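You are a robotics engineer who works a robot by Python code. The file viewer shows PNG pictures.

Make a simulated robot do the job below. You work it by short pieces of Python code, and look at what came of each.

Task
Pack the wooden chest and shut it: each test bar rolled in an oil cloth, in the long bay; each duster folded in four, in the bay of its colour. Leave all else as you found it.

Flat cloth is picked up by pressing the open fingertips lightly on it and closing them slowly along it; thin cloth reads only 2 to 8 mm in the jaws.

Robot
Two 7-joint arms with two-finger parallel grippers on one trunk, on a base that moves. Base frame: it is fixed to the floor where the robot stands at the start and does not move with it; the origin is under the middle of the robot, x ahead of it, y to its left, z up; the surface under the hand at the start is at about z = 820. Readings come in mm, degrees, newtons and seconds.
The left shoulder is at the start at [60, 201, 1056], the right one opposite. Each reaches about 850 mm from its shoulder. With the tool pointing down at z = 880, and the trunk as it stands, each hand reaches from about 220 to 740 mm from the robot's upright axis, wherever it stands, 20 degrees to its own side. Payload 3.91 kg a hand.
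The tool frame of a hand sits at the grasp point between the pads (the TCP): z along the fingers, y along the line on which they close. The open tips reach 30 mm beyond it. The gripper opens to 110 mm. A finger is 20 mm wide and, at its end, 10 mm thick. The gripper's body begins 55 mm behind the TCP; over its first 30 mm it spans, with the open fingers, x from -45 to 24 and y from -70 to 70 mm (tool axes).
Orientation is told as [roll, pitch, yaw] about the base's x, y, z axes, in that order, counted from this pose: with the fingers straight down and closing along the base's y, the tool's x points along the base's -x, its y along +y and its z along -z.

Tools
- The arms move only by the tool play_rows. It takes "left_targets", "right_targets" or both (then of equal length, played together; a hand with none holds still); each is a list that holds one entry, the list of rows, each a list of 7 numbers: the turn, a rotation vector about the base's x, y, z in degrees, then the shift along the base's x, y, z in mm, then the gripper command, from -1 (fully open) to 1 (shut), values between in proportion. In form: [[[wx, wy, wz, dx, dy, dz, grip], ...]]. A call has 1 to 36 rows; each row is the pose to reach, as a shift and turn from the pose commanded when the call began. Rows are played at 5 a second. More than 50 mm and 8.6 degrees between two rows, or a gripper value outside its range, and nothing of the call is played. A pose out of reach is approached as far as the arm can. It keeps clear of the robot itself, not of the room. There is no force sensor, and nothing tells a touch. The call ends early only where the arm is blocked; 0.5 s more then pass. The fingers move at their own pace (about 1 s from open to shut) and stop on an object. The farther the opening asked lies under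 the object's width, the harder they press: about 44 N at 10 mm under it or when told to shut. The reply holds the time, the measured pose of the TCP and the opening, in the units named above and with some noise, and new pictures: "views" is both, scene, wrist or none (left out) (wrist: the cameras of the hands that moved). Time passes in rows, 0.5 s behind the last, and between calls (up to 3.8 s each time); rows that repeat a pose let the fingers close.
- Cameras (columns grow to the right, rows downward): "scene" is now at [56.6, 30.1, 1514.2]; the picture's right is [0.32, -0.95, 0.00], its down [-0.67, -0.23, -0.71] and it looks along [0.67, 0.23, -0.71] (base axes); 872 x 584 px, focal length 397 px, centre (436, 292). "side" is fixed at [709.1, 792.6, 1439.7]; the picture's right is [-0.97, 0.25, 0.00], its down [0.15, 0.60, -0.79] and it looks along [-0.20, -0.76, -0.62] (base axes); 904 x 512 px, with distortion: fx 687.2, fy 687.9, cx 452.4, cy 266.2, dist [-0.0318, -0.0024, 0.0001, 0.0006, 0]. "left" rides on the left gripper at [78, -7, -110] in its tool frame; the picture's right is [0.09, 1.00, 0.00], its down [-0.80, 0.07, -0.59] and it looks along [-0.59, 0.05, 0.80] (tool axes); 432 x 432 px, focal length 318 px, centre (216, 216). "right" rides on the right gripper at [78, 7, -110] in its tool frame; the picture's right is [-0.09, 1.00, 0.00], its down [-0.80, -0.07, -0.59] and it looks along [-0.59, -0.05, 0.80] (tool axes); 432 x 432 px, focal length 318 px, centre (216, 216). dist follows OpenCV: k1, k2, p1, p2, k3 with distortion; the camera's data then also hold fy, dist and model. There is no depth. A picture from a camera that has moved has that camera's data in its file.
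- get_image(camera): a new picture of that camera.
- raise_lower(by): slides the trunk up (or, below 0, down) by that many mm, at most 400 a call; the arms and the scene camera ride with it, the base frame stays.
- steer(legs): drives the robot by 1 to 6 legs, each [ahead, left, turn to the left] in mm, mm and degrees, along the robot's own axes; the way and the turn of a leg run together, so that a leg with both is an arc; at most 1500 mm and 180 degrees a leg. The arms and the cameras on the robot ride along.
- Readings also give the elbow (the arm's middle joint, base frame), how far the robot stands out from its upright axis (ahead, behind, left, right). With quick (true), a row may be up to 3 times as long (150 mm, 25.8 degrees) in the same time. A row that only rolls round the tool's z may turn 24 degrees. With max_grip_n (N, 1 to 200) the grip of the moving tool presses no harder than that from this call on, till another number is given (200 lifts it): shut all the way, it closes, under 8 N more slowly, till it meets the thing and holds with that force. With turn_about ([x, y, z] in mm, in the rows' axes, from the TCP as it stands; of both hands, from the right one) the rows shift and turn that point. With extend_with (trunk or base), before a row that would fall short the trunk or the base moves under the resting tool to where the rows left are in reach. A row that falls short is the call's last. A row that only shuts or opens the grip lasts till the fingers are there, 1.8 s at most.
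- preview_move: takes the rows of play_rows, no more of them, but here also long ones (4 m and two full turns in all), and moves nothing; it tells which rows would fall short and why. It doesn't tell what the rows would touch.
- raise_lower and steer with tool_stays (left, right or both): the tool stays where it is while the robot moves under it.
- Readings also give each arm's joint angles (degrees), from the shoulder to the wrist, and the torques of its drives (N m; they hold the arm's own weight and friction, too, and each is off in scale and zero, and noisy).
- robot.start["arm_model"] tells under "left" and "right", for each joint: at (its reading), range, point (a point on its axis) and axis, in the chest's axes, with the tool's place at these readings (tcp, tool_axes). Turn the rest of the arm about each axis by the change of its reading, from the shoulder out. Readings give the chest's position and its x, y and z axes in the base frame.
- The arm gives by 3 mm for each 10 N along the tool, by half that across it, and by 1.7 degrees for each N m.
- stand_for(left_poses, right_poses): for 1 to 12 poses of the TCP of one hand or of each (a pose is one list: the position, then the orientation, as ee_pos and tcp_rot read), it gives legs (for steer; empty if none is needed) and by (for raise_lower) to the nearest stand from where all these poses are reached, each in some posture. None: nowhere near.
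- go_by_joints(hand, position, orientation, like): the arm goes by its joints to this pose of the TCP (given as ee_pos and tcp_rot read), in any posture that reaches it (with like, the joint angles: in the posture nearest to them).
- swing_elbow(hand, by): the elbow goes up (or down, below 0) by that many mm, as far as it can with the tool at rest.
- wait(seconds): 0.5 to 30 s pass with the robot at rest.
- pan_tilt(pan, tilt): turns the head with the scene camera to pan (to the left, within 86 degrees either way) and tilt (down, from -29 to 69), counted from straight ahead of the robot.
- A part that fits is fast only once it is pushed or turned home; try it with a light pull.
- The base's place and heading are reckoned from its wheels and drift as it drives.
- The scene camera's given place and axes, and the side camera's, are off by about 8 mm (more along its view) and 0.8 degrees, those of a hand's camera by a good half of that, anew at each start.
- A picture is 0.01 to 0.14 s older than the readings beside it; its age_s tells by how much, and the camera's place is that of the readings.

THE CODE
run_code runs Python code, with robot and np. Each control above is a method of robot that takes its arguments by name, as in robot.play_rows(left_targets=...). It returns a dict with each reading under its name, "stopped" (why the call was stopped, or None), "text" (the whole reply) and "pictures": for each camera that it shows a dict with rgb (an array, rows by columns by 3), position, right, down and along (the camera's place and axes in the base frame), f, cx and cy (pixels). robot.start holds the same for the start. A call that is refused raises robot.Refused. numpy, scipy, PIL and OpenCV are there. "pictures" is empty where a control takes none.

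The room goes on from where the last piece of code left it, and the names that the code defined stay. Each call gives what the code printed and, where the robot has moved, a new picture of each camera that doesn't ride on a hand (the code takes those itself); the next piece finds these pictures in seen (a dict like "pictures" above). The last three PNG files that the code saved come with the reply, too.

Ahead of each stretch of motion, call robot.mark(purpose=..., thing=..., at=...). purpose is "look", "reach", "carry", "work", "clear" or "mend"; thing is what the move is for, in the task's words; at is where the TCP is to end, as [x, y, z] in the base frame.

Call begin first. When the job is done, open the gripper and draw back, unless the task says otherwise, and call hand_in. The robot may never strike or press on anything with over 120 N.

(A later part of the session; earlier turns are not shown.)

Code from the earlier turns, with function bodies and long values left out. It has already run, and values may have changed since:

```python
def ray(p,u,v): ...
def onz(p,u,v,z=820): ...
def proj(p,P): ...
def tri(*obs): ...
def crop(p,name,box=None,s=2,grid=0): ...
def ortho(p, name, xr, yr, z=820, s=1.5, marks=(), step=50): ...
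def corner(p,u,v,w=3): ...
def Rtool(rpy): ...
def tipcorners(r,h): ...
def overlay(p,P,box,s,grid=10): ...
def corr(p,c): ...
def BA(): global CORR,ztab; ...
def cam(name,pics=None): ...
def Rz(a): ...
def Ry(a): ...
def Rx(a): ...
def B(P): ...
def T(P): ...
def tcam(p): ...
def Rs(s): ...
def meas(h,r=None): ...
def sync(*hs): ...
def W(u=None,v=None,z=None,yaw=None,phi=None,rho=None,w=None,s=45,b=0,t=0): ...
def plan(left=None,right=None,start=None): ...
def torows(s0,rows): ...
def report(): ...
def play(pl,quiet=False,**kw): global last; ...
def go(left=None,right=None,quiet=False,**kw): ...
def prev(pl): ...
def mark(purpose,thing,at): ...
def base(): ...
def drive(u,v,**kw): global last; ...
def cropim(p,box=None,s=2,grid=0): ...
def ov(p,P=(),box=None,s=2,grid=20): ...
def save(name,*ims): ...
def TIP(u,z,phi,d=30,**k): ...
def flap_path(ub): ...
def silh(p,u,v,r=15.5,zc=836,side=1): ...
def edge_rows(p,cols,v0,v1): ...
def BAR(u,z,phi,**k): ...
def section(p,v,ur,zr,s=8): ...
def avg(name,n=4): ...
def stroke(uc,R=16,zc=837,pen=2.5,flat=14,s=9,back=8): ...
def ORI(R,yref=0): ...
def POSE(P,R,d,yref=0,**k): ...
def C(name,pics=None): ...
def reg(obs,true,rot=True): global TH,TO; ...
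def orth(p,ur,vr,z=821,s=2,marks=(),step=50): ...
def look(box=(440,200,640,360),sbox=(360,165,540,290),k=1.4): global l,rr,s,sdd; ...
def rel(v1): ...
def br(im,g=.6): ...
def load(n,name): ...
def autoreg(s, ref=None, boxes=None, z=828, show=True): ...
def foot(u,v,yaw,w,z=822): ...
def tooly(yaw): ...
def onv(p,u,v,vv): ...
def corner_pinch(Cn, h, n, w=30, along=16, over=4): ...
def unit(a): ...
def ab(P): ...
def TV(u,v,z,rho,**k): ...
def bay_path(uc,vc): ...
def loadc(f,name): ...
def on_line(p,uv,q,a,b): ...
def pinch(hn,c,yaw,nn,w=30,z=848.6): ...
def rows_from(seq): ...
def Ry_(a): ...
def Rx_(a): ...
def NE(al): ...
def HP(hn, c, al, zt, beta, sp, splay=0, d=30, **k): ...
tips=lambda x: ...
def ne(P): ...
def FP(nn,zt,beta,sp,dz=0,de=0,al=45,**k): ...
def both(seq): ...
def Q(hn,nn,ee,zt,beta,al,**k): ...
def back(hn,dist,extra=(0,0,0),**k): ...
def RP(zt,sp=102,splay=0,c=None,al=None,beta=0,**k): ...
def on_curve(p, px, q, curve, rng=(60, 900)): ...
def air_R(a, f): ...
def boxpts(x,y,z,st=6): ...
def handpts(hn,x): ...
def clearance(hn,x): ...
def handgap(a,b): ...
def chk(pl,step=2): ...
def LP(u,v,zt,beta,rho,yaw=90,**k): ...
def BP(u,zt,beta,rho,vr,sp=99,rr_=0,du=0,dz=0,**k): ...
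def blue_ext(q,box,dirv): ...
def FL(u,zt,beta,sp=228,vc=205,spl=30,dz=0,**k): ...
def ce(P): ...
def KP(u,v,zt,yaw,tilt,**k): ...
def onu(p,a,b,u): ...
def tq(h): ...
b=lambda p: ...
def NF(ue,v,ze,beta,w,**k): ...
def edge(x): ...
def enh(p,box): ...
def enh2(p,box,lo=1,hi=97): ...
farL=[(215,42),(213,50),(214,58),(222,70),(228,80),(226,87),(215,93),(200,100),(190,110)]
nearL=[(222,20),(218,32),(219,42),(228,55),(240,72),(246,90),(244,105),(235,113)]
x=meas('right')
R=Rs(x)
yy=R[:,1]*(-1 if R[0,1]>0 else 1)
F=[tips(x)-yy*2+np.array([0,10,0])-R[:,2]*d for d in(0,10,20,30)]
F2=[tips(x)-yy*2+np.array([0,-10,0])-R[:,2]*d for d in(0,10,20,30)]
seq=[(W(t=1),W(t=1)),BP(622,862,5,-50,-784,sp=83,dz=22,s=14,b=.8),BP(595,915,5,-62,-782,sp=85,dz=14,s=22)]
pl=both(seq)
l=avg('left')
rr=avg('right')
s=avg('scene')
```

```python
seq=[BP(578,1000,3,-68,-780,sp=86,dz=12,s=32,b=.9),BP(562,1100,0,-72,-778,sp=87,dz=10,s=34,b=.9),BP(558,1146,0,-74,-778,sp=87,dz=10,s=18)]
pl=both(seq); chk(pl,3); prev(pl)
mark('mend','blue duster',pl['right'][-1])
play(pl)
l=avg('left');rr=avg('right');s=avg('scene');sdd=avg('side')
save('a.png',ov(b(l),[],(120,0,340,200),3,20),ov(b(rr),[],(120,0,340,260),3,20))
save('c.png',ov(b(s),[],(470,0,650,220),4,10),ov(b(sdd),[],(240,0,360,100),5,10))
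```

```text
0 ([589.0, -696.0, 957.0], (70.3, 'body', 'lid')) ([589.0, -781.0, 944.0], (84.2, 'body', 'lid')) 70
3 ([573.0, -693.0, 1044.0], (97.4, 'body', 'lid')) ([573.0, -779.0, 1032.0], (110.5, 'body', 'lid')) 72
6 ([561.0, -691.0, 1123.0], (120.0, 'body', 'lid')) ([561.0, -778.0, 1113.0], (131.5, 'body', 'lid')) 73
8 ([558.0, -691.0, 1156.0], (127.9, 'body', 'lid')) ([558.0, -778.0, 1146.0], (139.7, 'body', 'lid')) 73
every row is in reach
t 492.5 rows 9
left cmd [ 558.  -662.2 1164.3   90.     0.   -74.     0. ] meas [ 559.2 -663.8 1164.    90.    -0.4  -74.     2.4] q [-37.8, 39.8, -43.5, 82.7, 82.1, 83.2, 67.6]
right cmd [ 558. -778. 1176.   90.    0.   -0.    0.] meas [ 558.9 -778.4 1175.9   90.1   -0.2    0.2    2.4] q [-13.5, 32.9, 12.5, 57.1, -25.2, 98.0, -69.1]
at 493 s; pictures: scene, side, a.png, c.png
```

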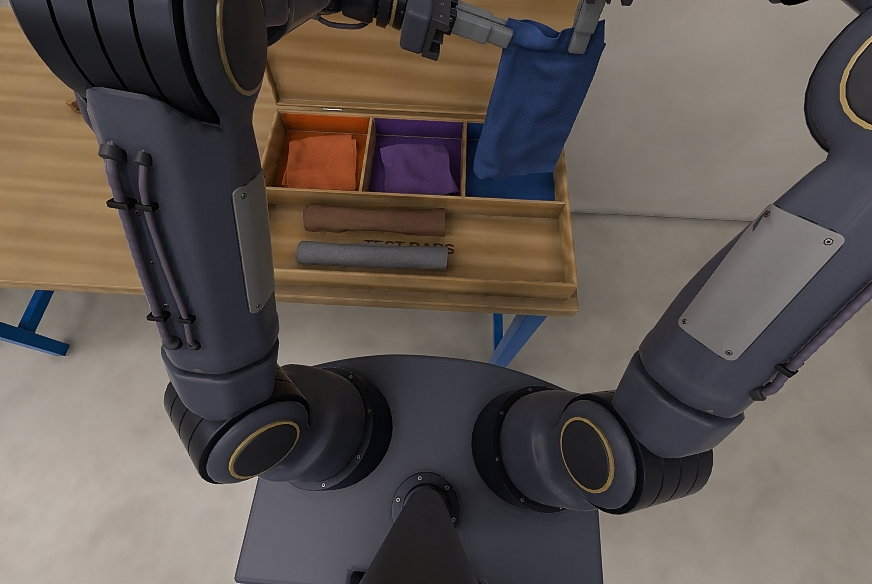

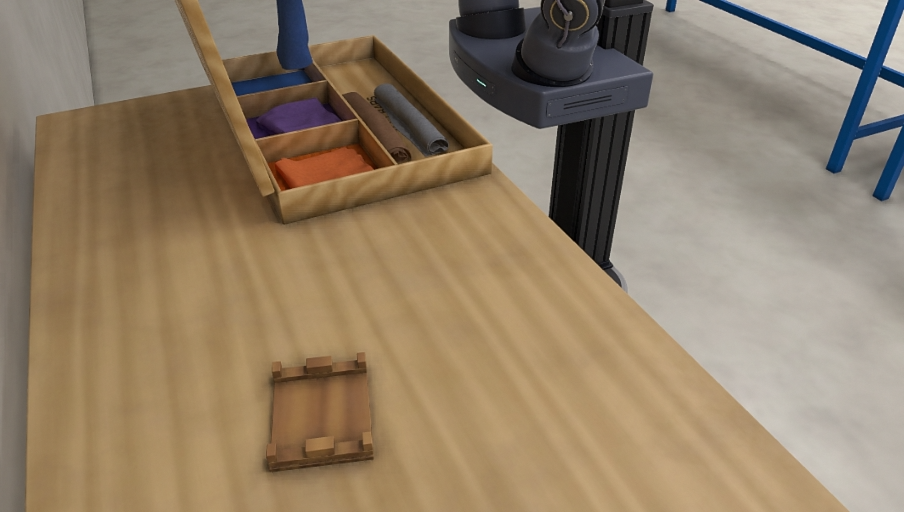

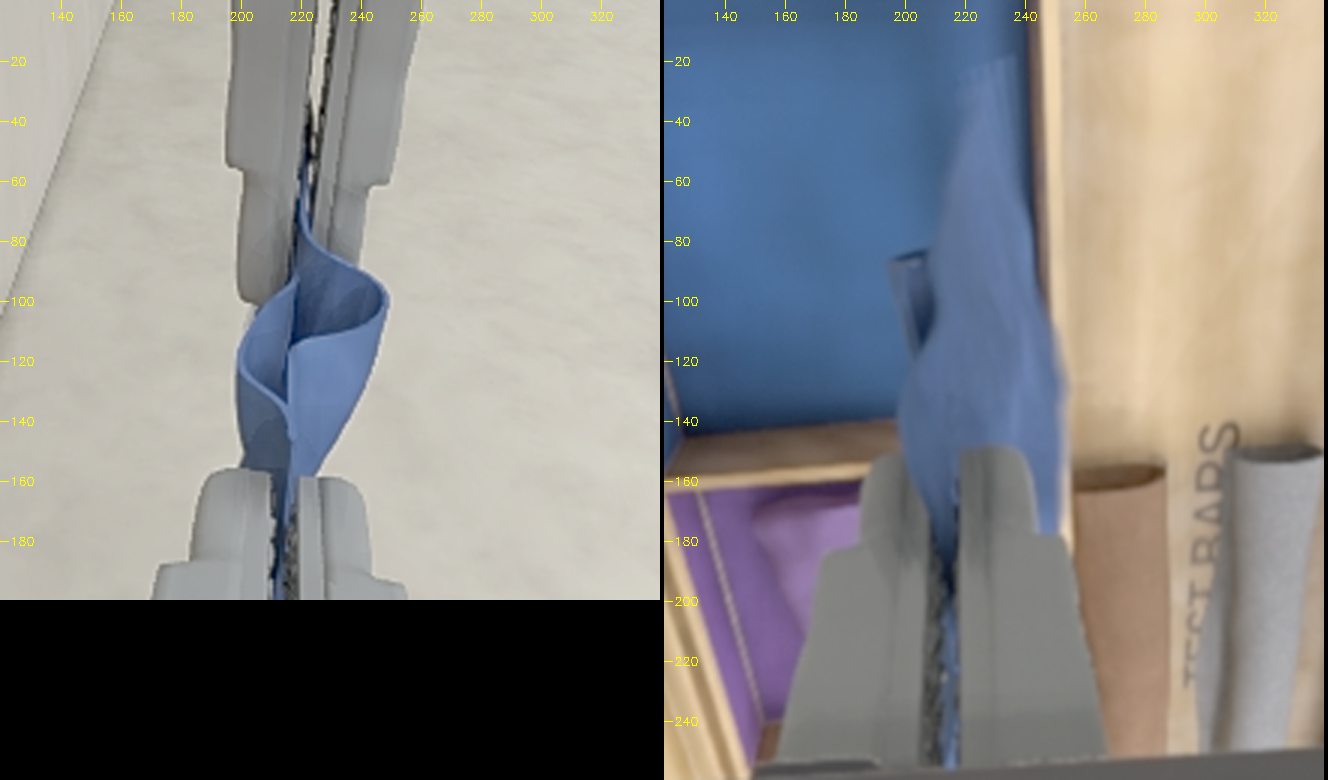

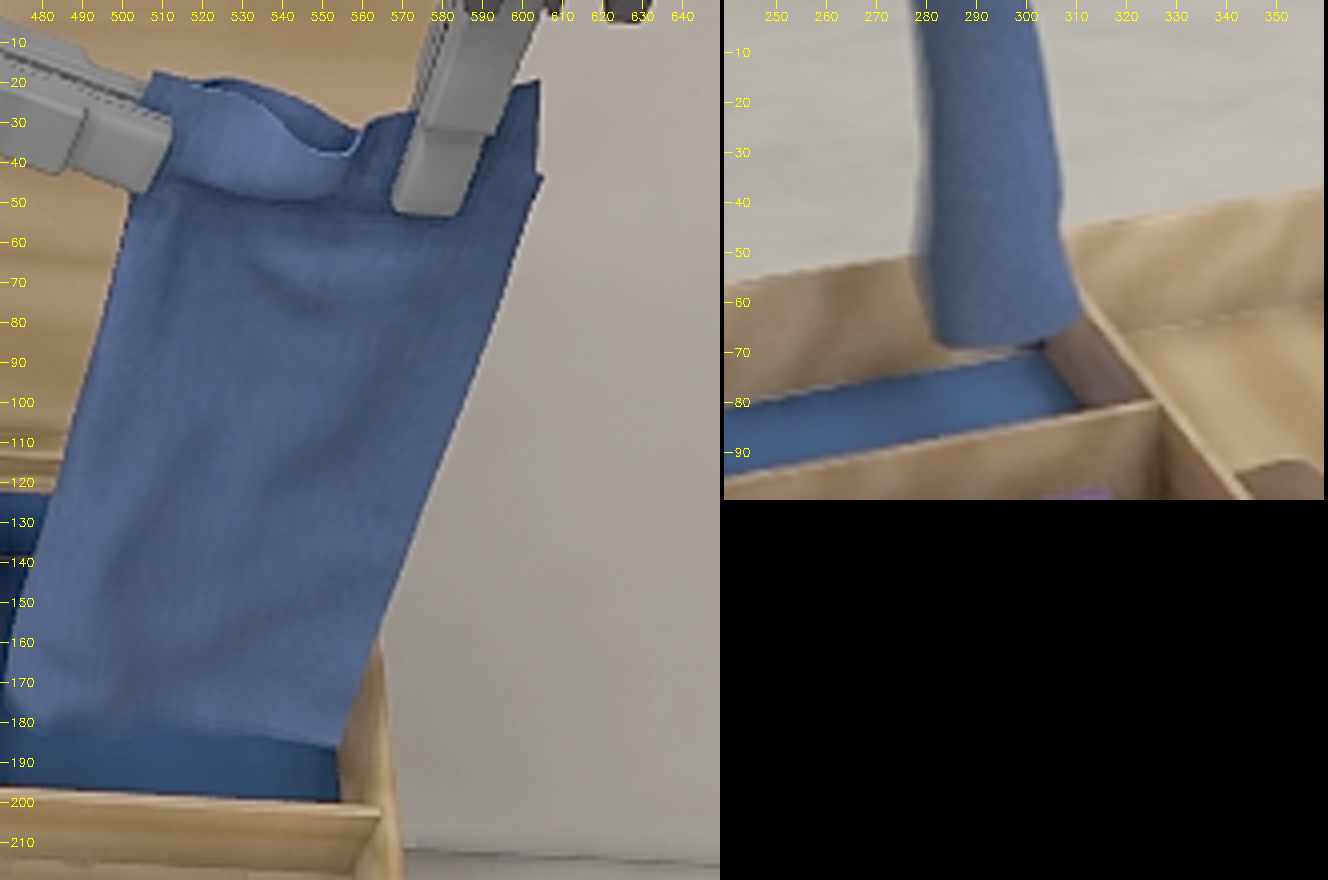

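```python
rr=avg('right',6);s=avg('scene',6);sdd=avg('side',6)
save('a.png',ov(enh2(rr,(180,0,260,160)),[],(160,0,280,200),5,10),ov(enh2(s,(470,130,560,200),1,85),[],(460,120,580,210),7,10))
save('c.png',ov(b(s),[],(470,0,650,220),4,10),ov(b(sdd),[],(260,0,340,90),8,10))
```

```text
at 495 s; pictures: a.png, c.png
```

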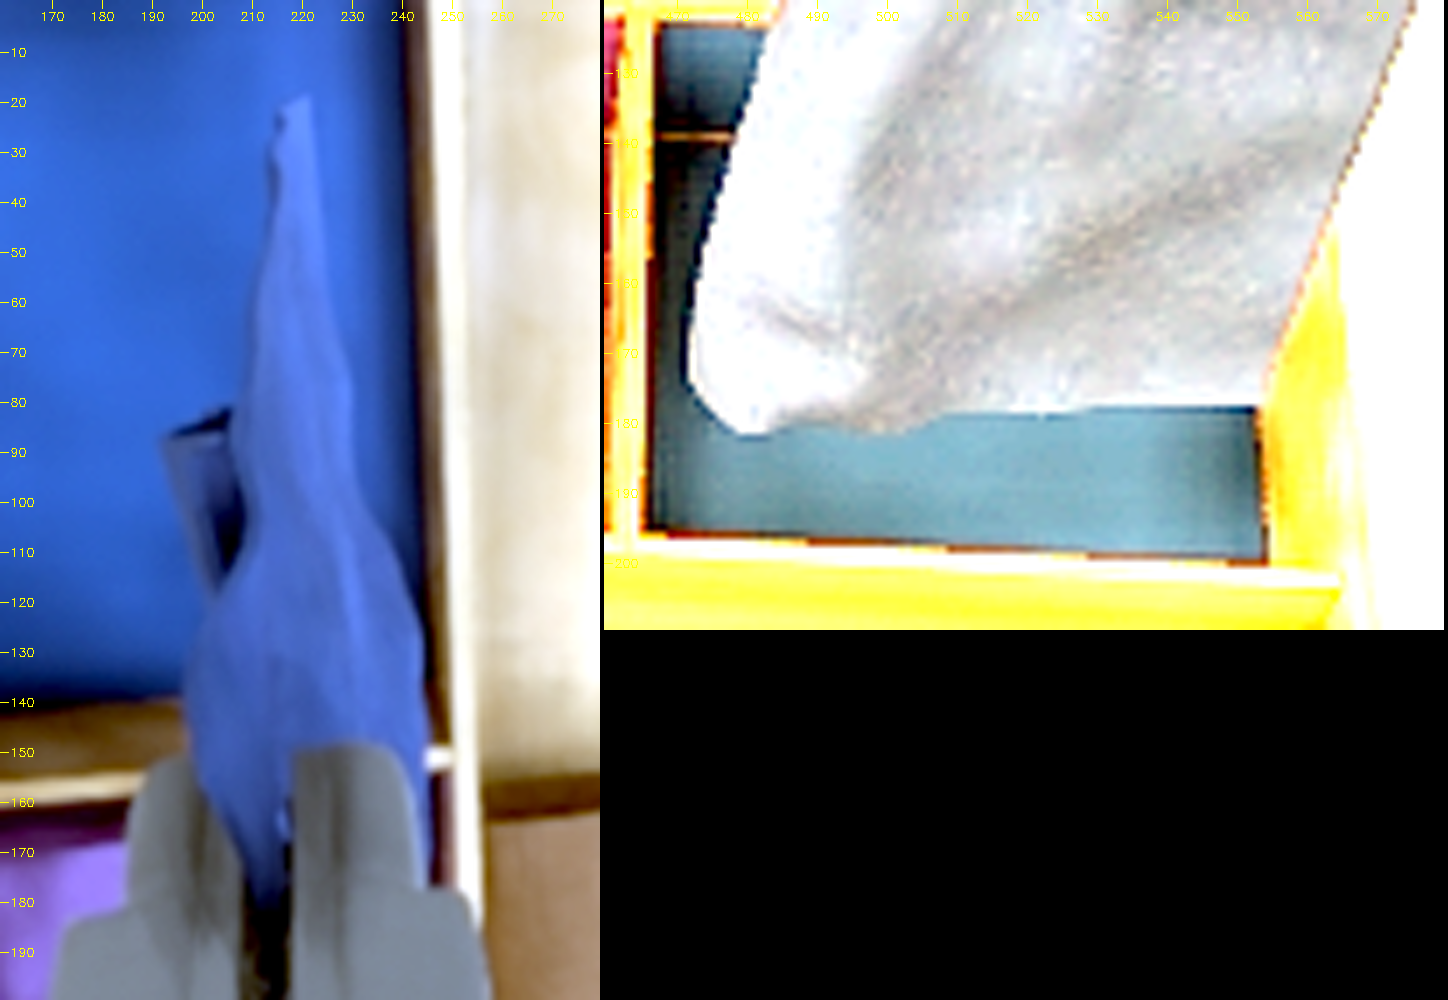

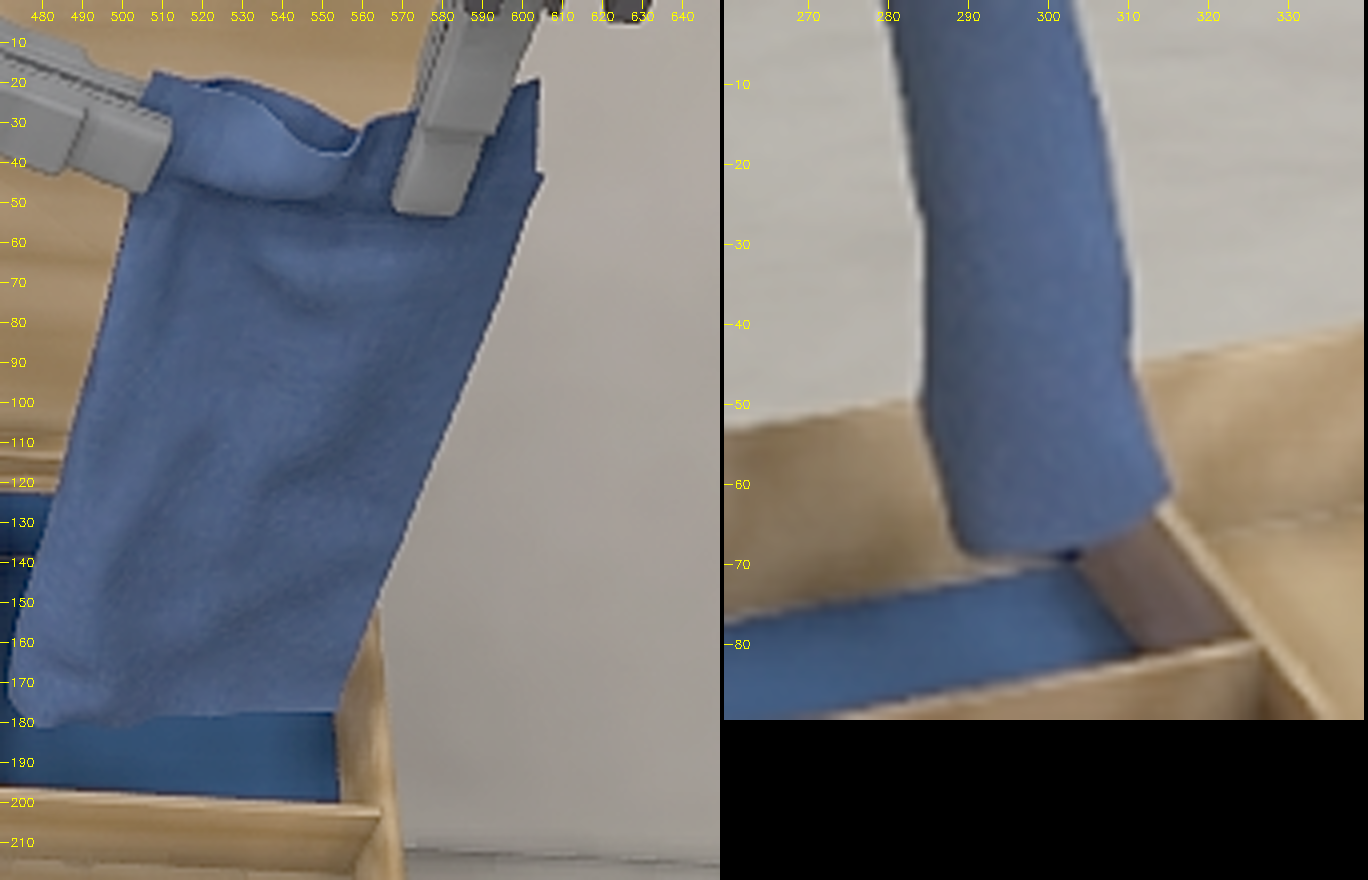

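```python
print(tri((s,553,177.5),(rr,221,19)), tri((s,604,20),(rr,197,137)))
for px in [(472,174),(480,181),(500,181),(553,177.5),(604,20),(605,44),(508,18),(502,50)]: print(px,onu(s,*px,558).round())
for px in [(288,66),(300,69),(315,61),(284,50),(310,45)]: print(px,[onv(sdd,*px,v).round().tolist() for v in(-680,-710)])
for px in [(215,23),(213.5,35),(210,60),(192,87),(203,87)]: print(px,[onz(rr,*px,z).round().tolist() for z in(880,900,1000,1145)])
```

```text
(array([ 550.4, -818.7,  904.5]), [0.9, 0.9]) (array([ 562.6, -804.1, 1173.8]), [3.2, 3.2])
(472, 174) [ 558. -671.  892.]
(480, 181) [ 558. -689.  874.]
(500, 181) [ 558. -726.  877.]
(553, 177.5) [ 558. -821.  896.]
(604, 20) [ 558. -799. 1179.]
(605, 44) [ 558. -812. 1150.]
(508, 18) [ 558. -686. 1175.]
(502, 50) [ 558. -685. 1134.]
(288, 66) [[590.0, -680.0, 908.0], [584.0, -710.0, 896.0]]
(300, 69) [[567.0, -680.0, 898.0], [561.0, -710.0, 886.0]]
(315, 61) [[535.0, -680.0, 909.0], [528.0, -710.0, 897.0]]
(284, 50) [[593.0, -680.0, 941.0], [588.0, -710.0, 930.0]]
(310, 45) [[541.0, -680.0, 943.0], [534.0, -710.0, 932.0]]
(215, 23) [[557.0, -814.0, 880.0], [556.0, -816.0, 900.0], [555.0, -825.0, 1000.0], [552.0, -838.0, 1145.0]]
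(213.5, 35) [[559.0, -803.0, 880.0], [559.0, -806.0, 900.0], [556.0, -817.0, 1000.0], [553.0, -834.0, 1145.0]]
(210, 60) [[566.0, -778.0, 880.0], [565.0, -782.0, 900.0], [561.0, -800.0, 1000.0], [555.0, -826.0, 1145.0]]
(192, 87) [[590.0, -751.0, 880.0], [588.0, -756.0, 900.0], [578.0, -781.0, 1000.0], [563.0, -817.0, 1145.0]]
(203, 87) [[577.0, -750.0, 880.0], [576.0, -755.0, 900.0], [569.0, -780.0, 1000.0], [559.0, -816.0, 1145.0]]
at 495 s; pictures: none, as the robot has not moved
```

```python
seq=[BP(500,1156,0,-74,-780,sp=86,dz=12,s=30,b=.9),
     BP(450,1125,0,-74,-780,sp=86,dz=12,s=28,b=.9),
     BP(448,1066,2,-72,-780,sp=86,dz=12,s=24,b=.9),
     BP(500,1006,6,-68,-780,sp=86,dz=12,s=28,b=.9),
     BP(570,938,8,-60,-781,sp=85,dz=16,s=28,b=.9),
     BP(620,872,7,-48,-783,sp=83,dz=24,s=24,b=.9),
     (LP(630,-703,860,6,-41,s=14),LP(636,-784,830,6,0,s=14))]
pl=both(seq); chk(pl,3); prev(pl)
mark('mend','blue duster',pl['right'][-1])
play(pl); print(edge(meas('right')))
l=avg('left');rr=avg('right');s=avg('scene')
save('a.png',ov(b(l),[],(120,0,340,200),3,20),ov(b(rr),[],(120,40,340,260),3,20))
save('c.png',ov(b(s),[],(460,110,590,270),6,10))
```

```text
0 ([529.0, -692.0, 1162.0], (157.0, 'body', 'lid')) ([529.0, -779.0, 1151.0], (168.7, 'body', 'lid')) 73
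3 ([458.0, -694.0, 1138.0], (224.0, 'body', 'lid')) ([458.0, -780.0, 1126.0], (235.6, 'body', 'lid')) 72
6 ([456.0, -694.0, 1072.0], (185.2, 'body', 'div')) ([456.0, -780.0, 1060.0], (191.0, 'finger', 'div')) 72
9 ([508.0, -694.0, 1011.0], (126.0, 'finger', 'div')) ([508.0, -780.0, 998.0], (122.7, 'finger', 'div')) 71
12 ([565.0, -696.0, 957.0], (78.0, 'finger', 'd2')) ([565.0, -781.0, 941.0], (72.4, 'finger', 'div')) 69
15 ([609.0, -699.0, 908.0], (38.9, 'finger', 'd2')) ([609.0, -783.0, 885.0], (53.1, 'finger', 'right')) 63
18 ([627.0, -702.0, 871.0], (15.3, 'finger', 'd2')) ([631.0, -784.0, 843.0], (30.3, 'body', 'lid')) 43
19 ([630.0, -703.0, 860.0], (10.1, 'finger', 'd2')) ([636.0, -784.0, 830.0], (23.0, 'body', 'lid')) 37
every row is in reach
t 499.8 rows 20
left cmd [ 627.6 -683.3  882.5   86.1   -4.5  -41.2    0. ] meas [ 628.2 -685.3  882.1   86.1   -4.5  -41.3    2.4] q [-35.5, 71.7, -47.0, 72.1, 79.1, 62.6, 56.8]
right cmd [ 632.9 -784.   859.8   90.    -6.     0.     0. ] meas [ 633.4 -784.6  862.2   90.2   -5.9   -0.2    2.4] q [-2.7, 56.2, 6.1, 73.1, -33.2, 51.6, -65.6]
[ 625.3 -784.8  831.2]
at 500 s; pictures: scene, side, a.png, c.png
```

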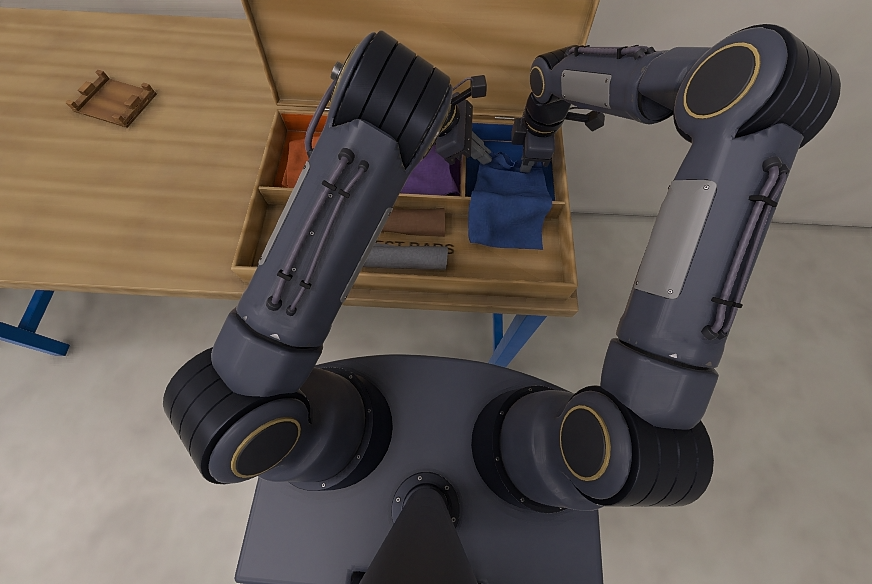

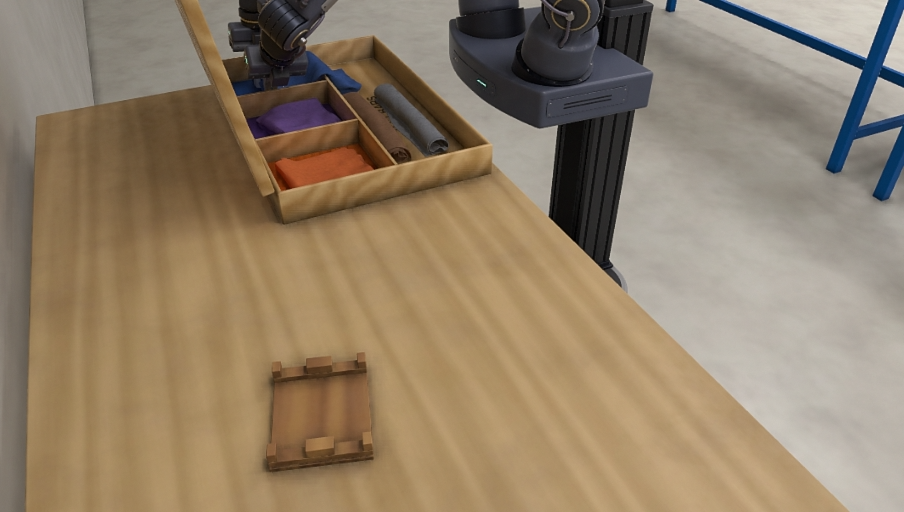

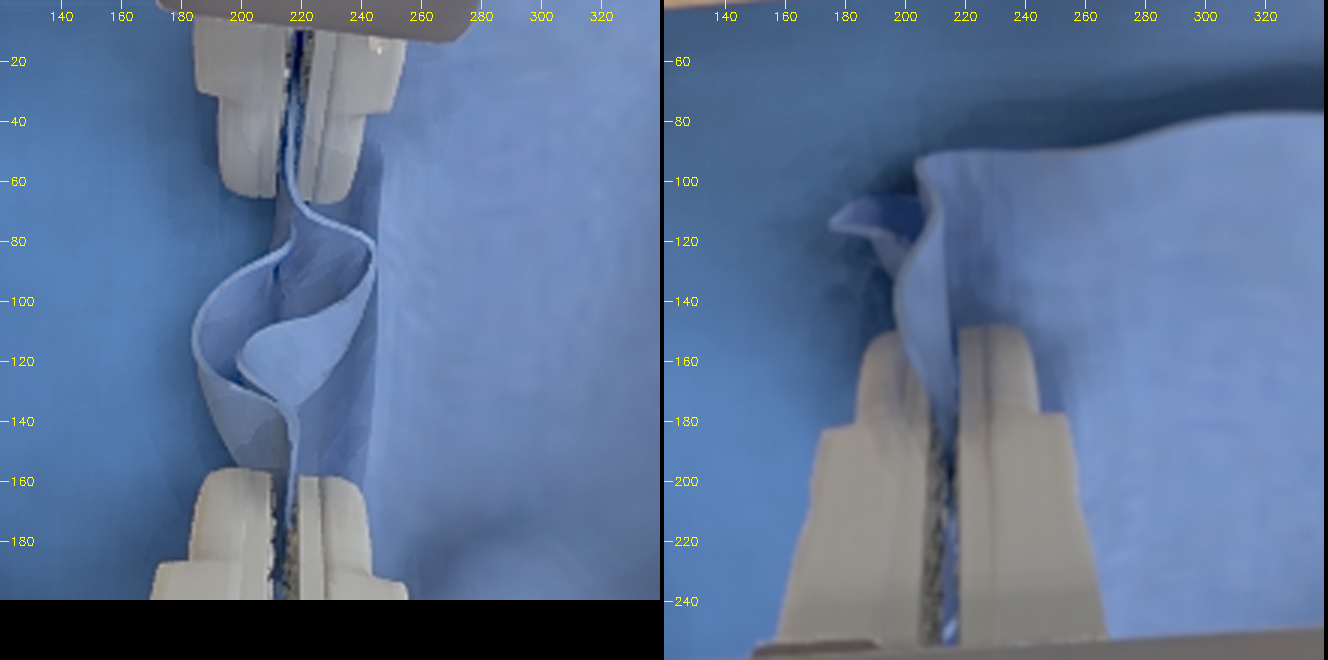

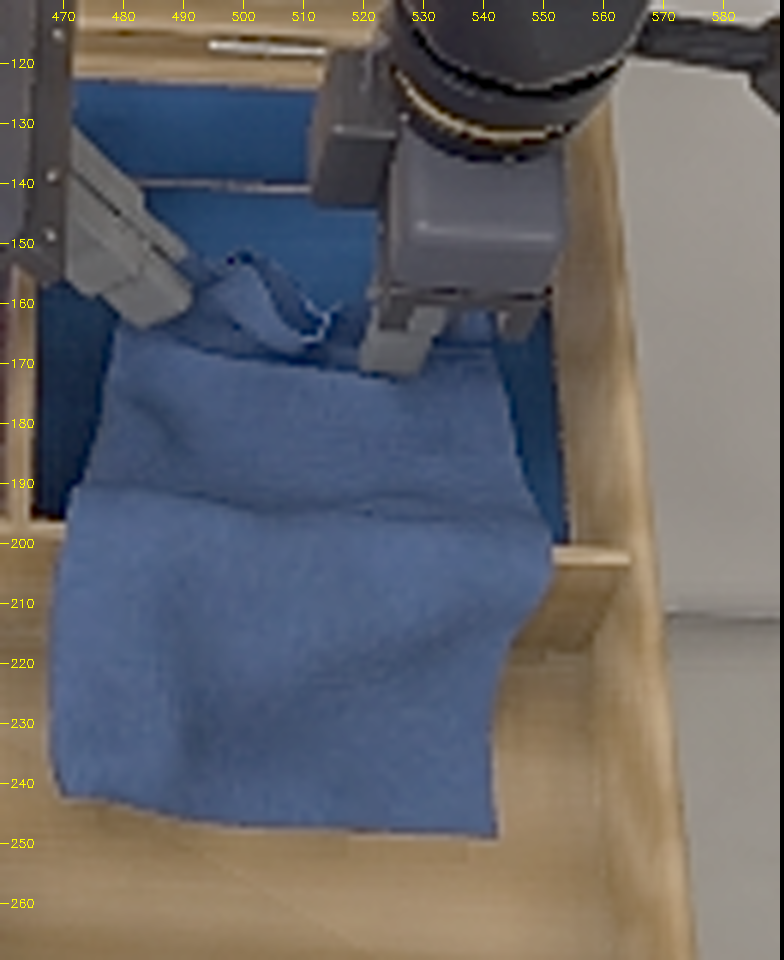

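```python
s=avg('scene',12);sdd=avg('side',12);rr=avg('right',6);l=avg('left',6)
save('a.png',ov(enh2(s,(470,200,545,248),1,99),[],(455,185,560,260),8,10),ov(b(sdd),[],(305,50,375,100),10,5))
save('b.png',ov(b(l),[],(0,0,432,432),1.6,40),ov(b(rr),[],(0,0,432,432),1.6,40))
for px in [(469.5,242),(542.5,249),(467.5,225),(500,247)]: print(px,[onz(s,*px,z).round().tolist() for z in(830,845)])
```

```text
(469.5, 242) [[450.0, -676.0, 830.0], [441.0, -675.0, 845.0]]
(542.5, 249) [[444.0, -814.0, 830.0], [435.0, -809.0, 845.0]]
(467.5, 225) [[487.0, -671.0, 830.0], [477.0, -670.0, 845.0]]
(500, 247) [[443.0, -734.0, 830.0], [434.0, -731.0, 845.0]]
at 500 s; pictures: a.png, b.png
```

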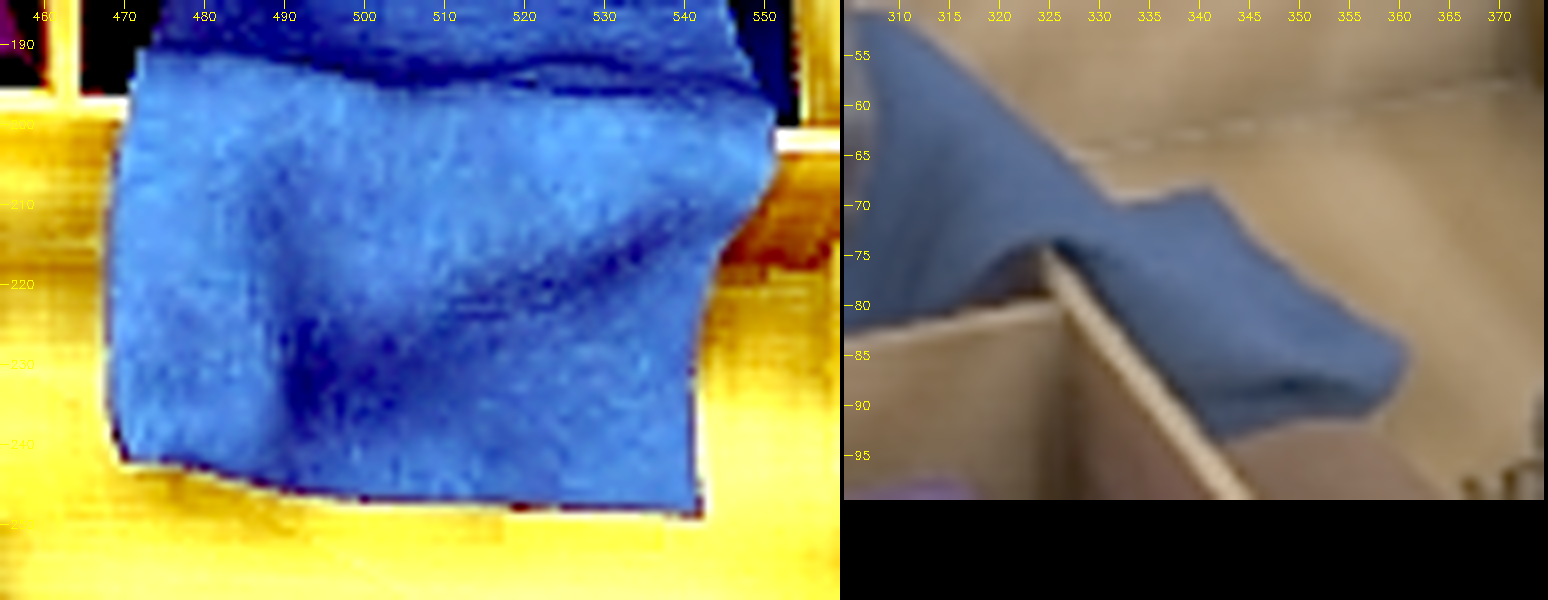

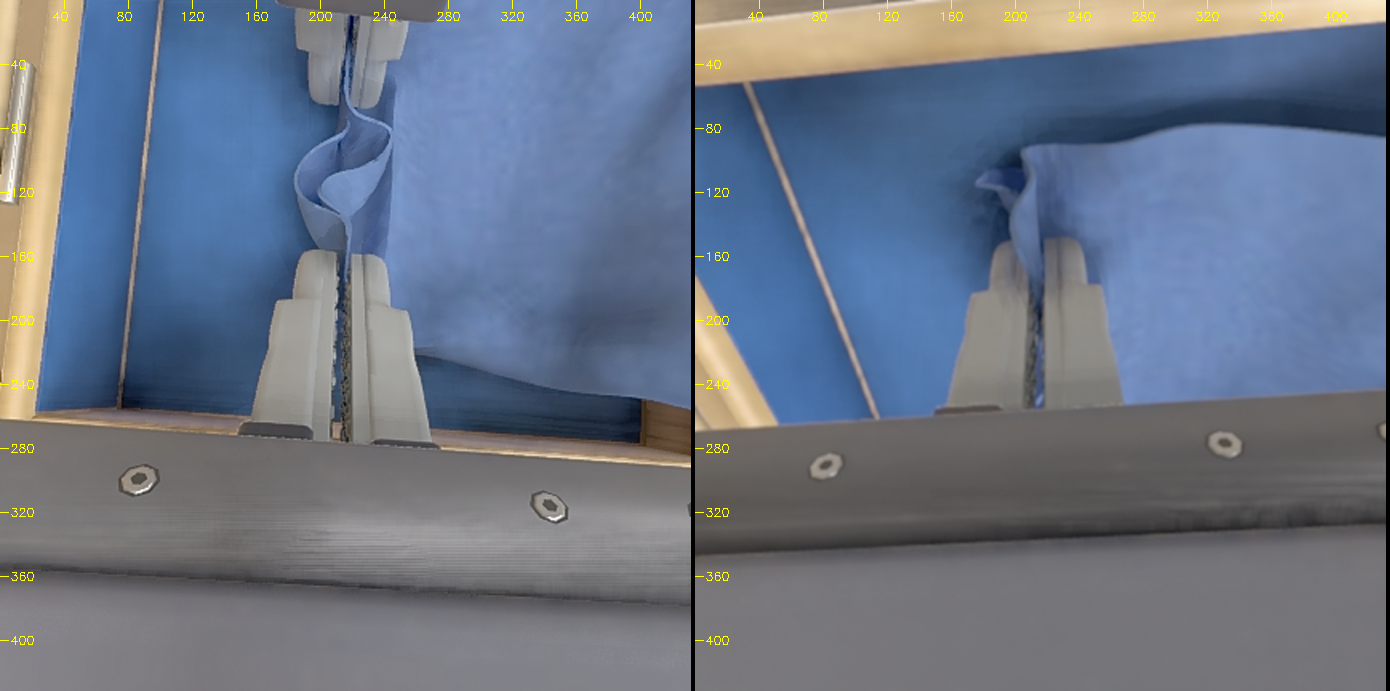

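```python
pl=plan(right=[NF(625,-784,828.6,10,24,t=3)]); chk(pl,1)
mark('mend','blue duster',pl['right'][-1])
play(pl); print(edge(meas('right')))
def peek():
    global l,rr,s
    l=avg('left',8);rr=avg('right',8);s=avg('scene',6)
    x=meas('right'); R=Rs(x); yy=R[:,1]*(-1 if R[0,1]>0 else 1); w=x[6]/2
    F=[tips(x)+yy*w+np.array([0,10,0])-R[:,2]*d for d in(0,10,20,30)]
    F2=[tips(x)+yy*w+np.array([0,-10,0])-R[:,2]*d for d in(0,10,20,30)]
    save('a.png',ov(b(l),F,(140,0,280,160),5,10),ov(b(rr),F2,(130,75,290,260),4.4,10))
    save('c.png',ov(enh(s,(490,150,545,180)),F,(485,140,555,185),14,5))
peek()
```

```text
0 ([640.0, -784.0, 831.0], (22.0, 'body', 'lid')) 
1 ([643.0, -784.0, 832.0], (21.0, 'body', 'lid')) 
2 ([647.0, -784.0, 832.0], (20.0, 'body', 'lid')) 
t 501.0 rows 3
left cmd [ 627.6 -683.3  882.5   86.1   -4.5  -41.2    0. ] meas [ 628.4 -685.2  882.3   86.1   -4.5  -41.3    2.4] q [-35.5, 71.6, -47.1, 72.2, 79.2, 62.6, 56.8]
right cmd [ 641.5 -784.   862.    90.   -10.    -0.    24. ] meas [ 640.6 -784.1  861.7   90.3   -9.9    0.2   23.4] q [-3.2, 55.3, 5.1, 75.1, -34.9, 46.6, -63.9]
[ 624.4 -784.1  828.4]
at 501 s; pictures: scene, side, a.png, c.png
```

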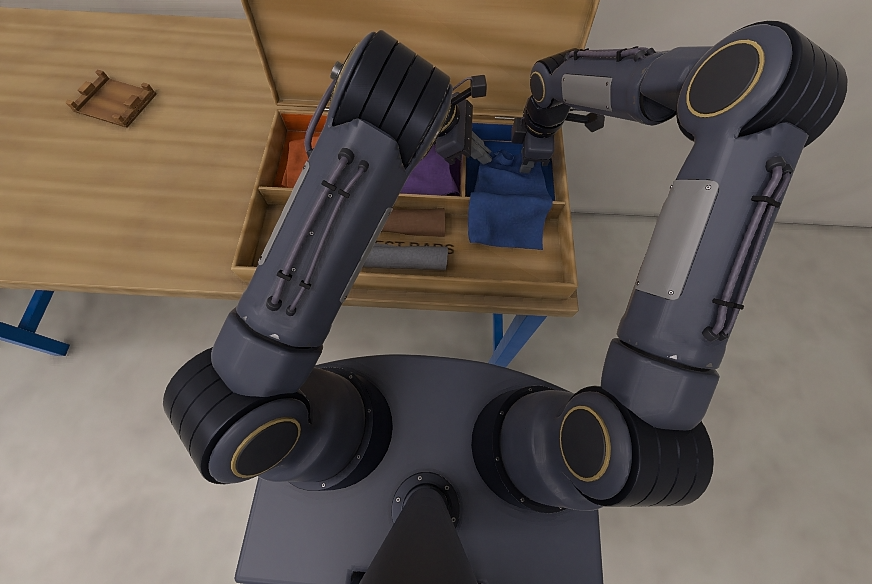

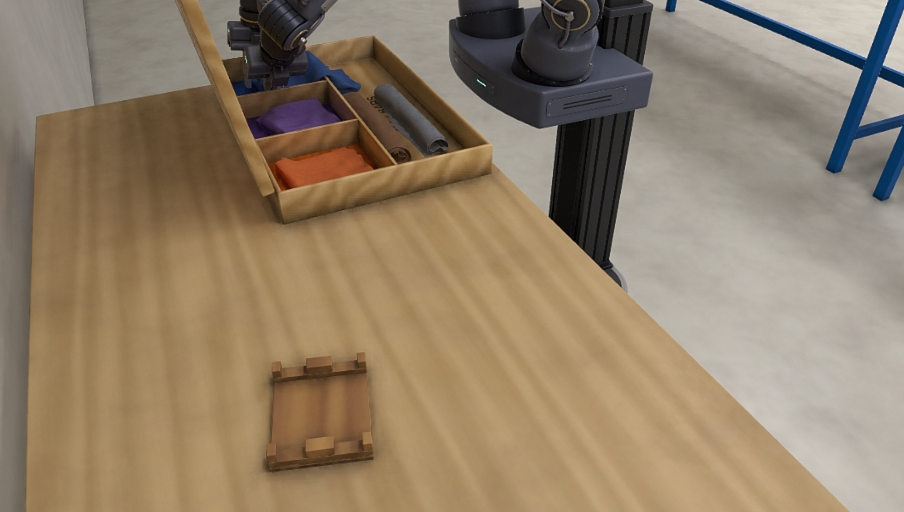

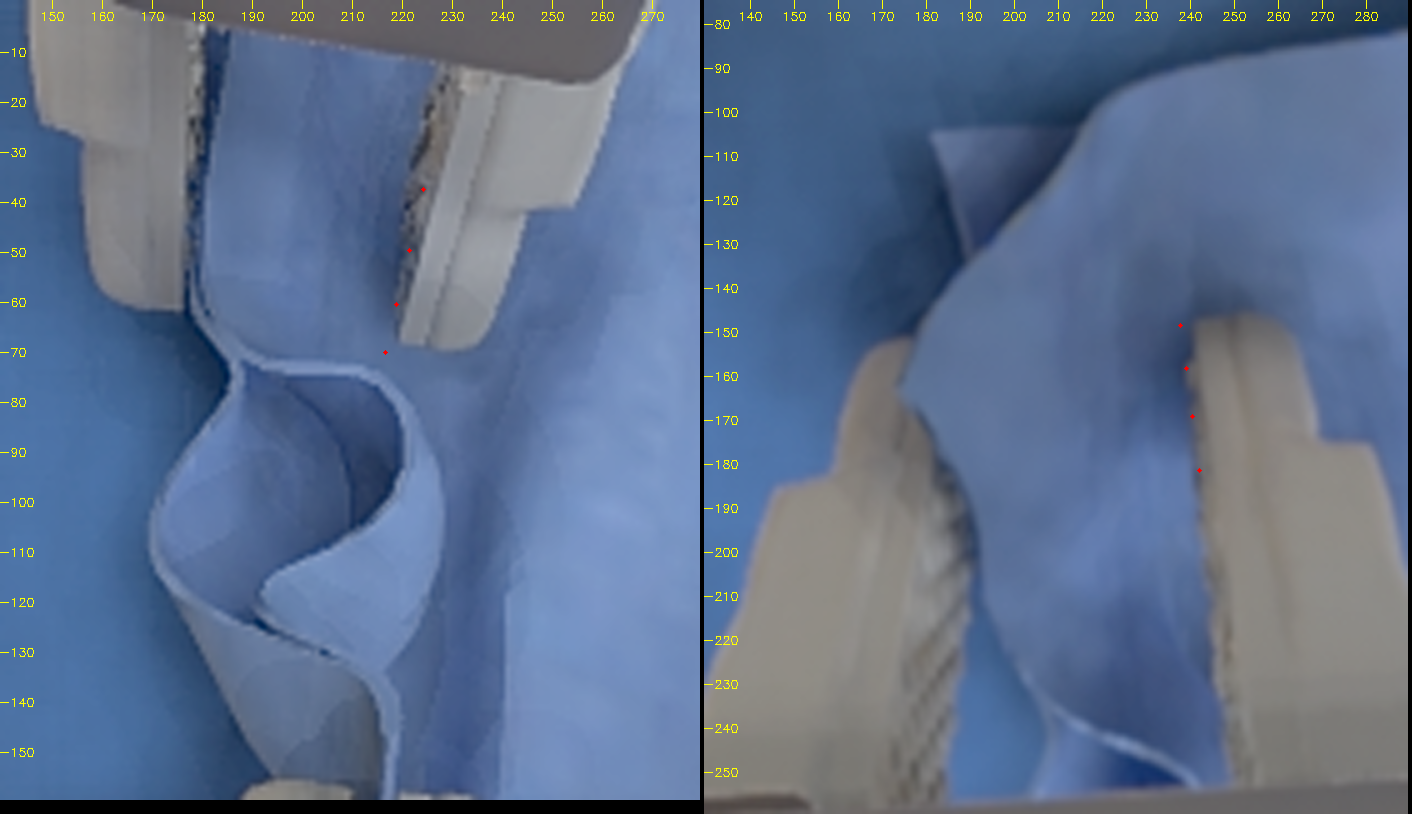

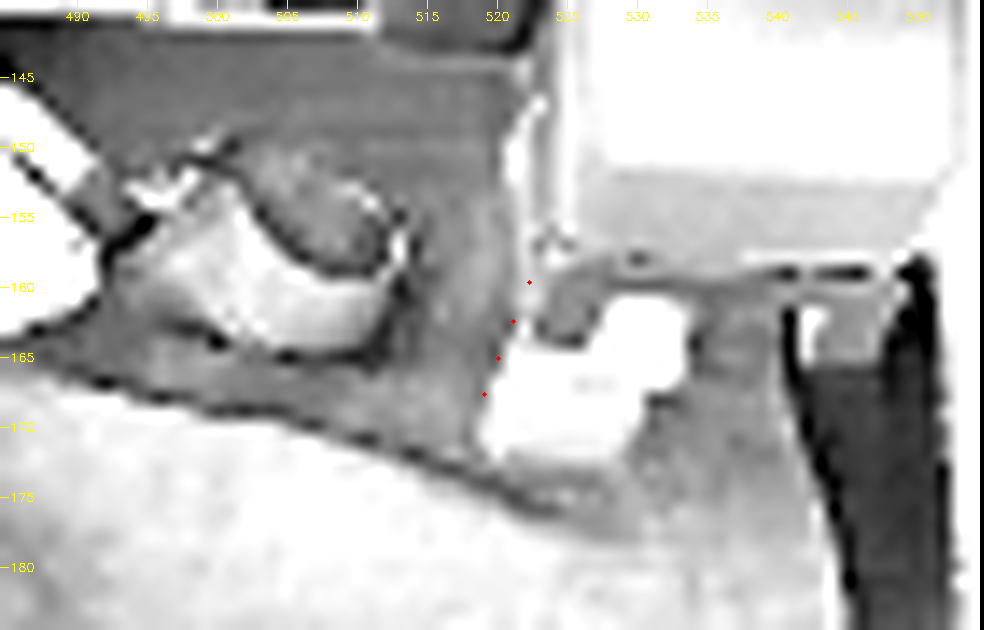

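```python
print('far corner',[onz(rr,181,104,z).round().tolist() for z in(829,834,840)], 'far hem',[onz(rr,190,133,z).round().tolist() for z in(829,834,840)])
print('far bend',tri((l,186,75),(rr,208,236)),'near bend',tri((l,187,71),(rr,206,233)), tri((l,215,74),(rr,232,247)))
print('near corner',[onz(rr,175,163,z).round().tolist() for z in(845,850,855,860)])
print('near hem',on_curve(l,(180,50),rr,[(175,163),(188,185),(192,200),(195,213),(206,233)],(100,230)),on_curve(l,(182,25),rr,[(175,163),(188,185),(192,200),(195,213),(206,233)],(100,230)))
pl=plan(right=[NF(616,-784,827.8,3,28,t=3),NF(613,-784,827.6,-1,26,t=2),NF(613,-784,827.8,-1,9,t=5)]); chk(pl,1)
```

```text
far corner [[658.0, -815.0, 829.0], [657.0, -816.0, 834.0], [655.0, -818.0, 840.0]] far hem [[656.0, -801.0, 829.0], [655.0, -803.0, 834.0], [653.0, -806.0, 840.0]]
far bend (array([ 647.9, -758.5,  851.1]), [0.2, 0.2]) near bend (array([ 648. , -760.6,  851.4]), [0.3, 0.3]) (array([ 634. , -757.1,  856.3]), [1.4, 1.4])
near corner [[660.0, -794.0, 845.0], [658.0, -797.0, 850.0], [656.0, -799.0, 855.0], [654.0, -802.0, 860.0]]
near hem (array([ 652., -772.,  851.]), np.float64(0.1)) (array([ 652., -783.,  856.]), np.float64(0.2))
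0 ([644.0, -784.0, 831.0], (17.8, 'body', 'lid')) 
1 ([642.0, -784.0, 830.0], (15.8, 'body', 'lid')) 
2 ([640.0, -784.0, 829.0], (13.8, 'body', 'lid')) 
3 ([638.0, -784.0, 828.0], (12.2, 'body', 'lid')) 
4 ([636.0, -784.0, 827.0], (10.7, 'body', 'lid')) 
5 ([634.0, -784.0, 827.0], (12.4, 'body', 'lid')) 
6 ([633.0, -784.0, 827.0], (14.1, 'body', 'lid')) 
7 ([631.0, -784.0, 827.0], (15.8, 'body', 'lid')) 
8 ([629.0, -784.0, 827.0], (17.5, 'body', 'lid')) 
9 ([627.0, -784.0, 828.0], (19.1, 'body', 'lid'))
at 501 s; pictures: none, as the robot has not moved
```

```python
pl=plan(right=[NF(616,-784,827.8,3,29,t=3),NF(613,-784,827.5,-1.5,28,t=2),NF(613,-784,827.6,-1.5,10,t=5)]); chk(pl,2)
mark('mend','blue duster',pl['right'][-1])
play(pl); print(edge(meas('right'))); peek()
```

```text
0 ([645.0, -784.0, 831.0], (17.7, 'body', 'lid')) 
2 ([640.0, -784.0, 829.0], (13.3, 'body', 'lid')) 
4 ([637.0, -784.0, 827.0], (8.9, 'body', 'lid')) 
6 ([633.0, -784.0, 827.0], (12.4, 'body', 'lid')) 
8 ([630.0, -784.0, 827.0], (16.0, 'body', 'lid')) 
9 ([628.0, -784.0, 827.0], (17.8, 'body', 'lid')) 
t 503.3 rows 10
left cmd [ 627.6 -683.3  882.5   86.1   -4.5  -41.2    0. ] meas [ 628.5 -685.3  882.1   86.1   -4.5  -41.3    2.4] q [-35.5, 71.6, -47.0, 72.2, 79.2, 62.6, 56.8]
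right cmd [ 628.8 -784.   857.2   90.     1.5   -0.    10. ] meas [ 629.7 -783.7  860.3   90.1    1.2   -0.     9.9] q [-2.1, 59.5, 7.5, 66.4, -30.3, 61.5, -68.9]
[ 614.1 -783.7  830.6]
at 503 s; pictures: scene, side, a.png, c.png
```

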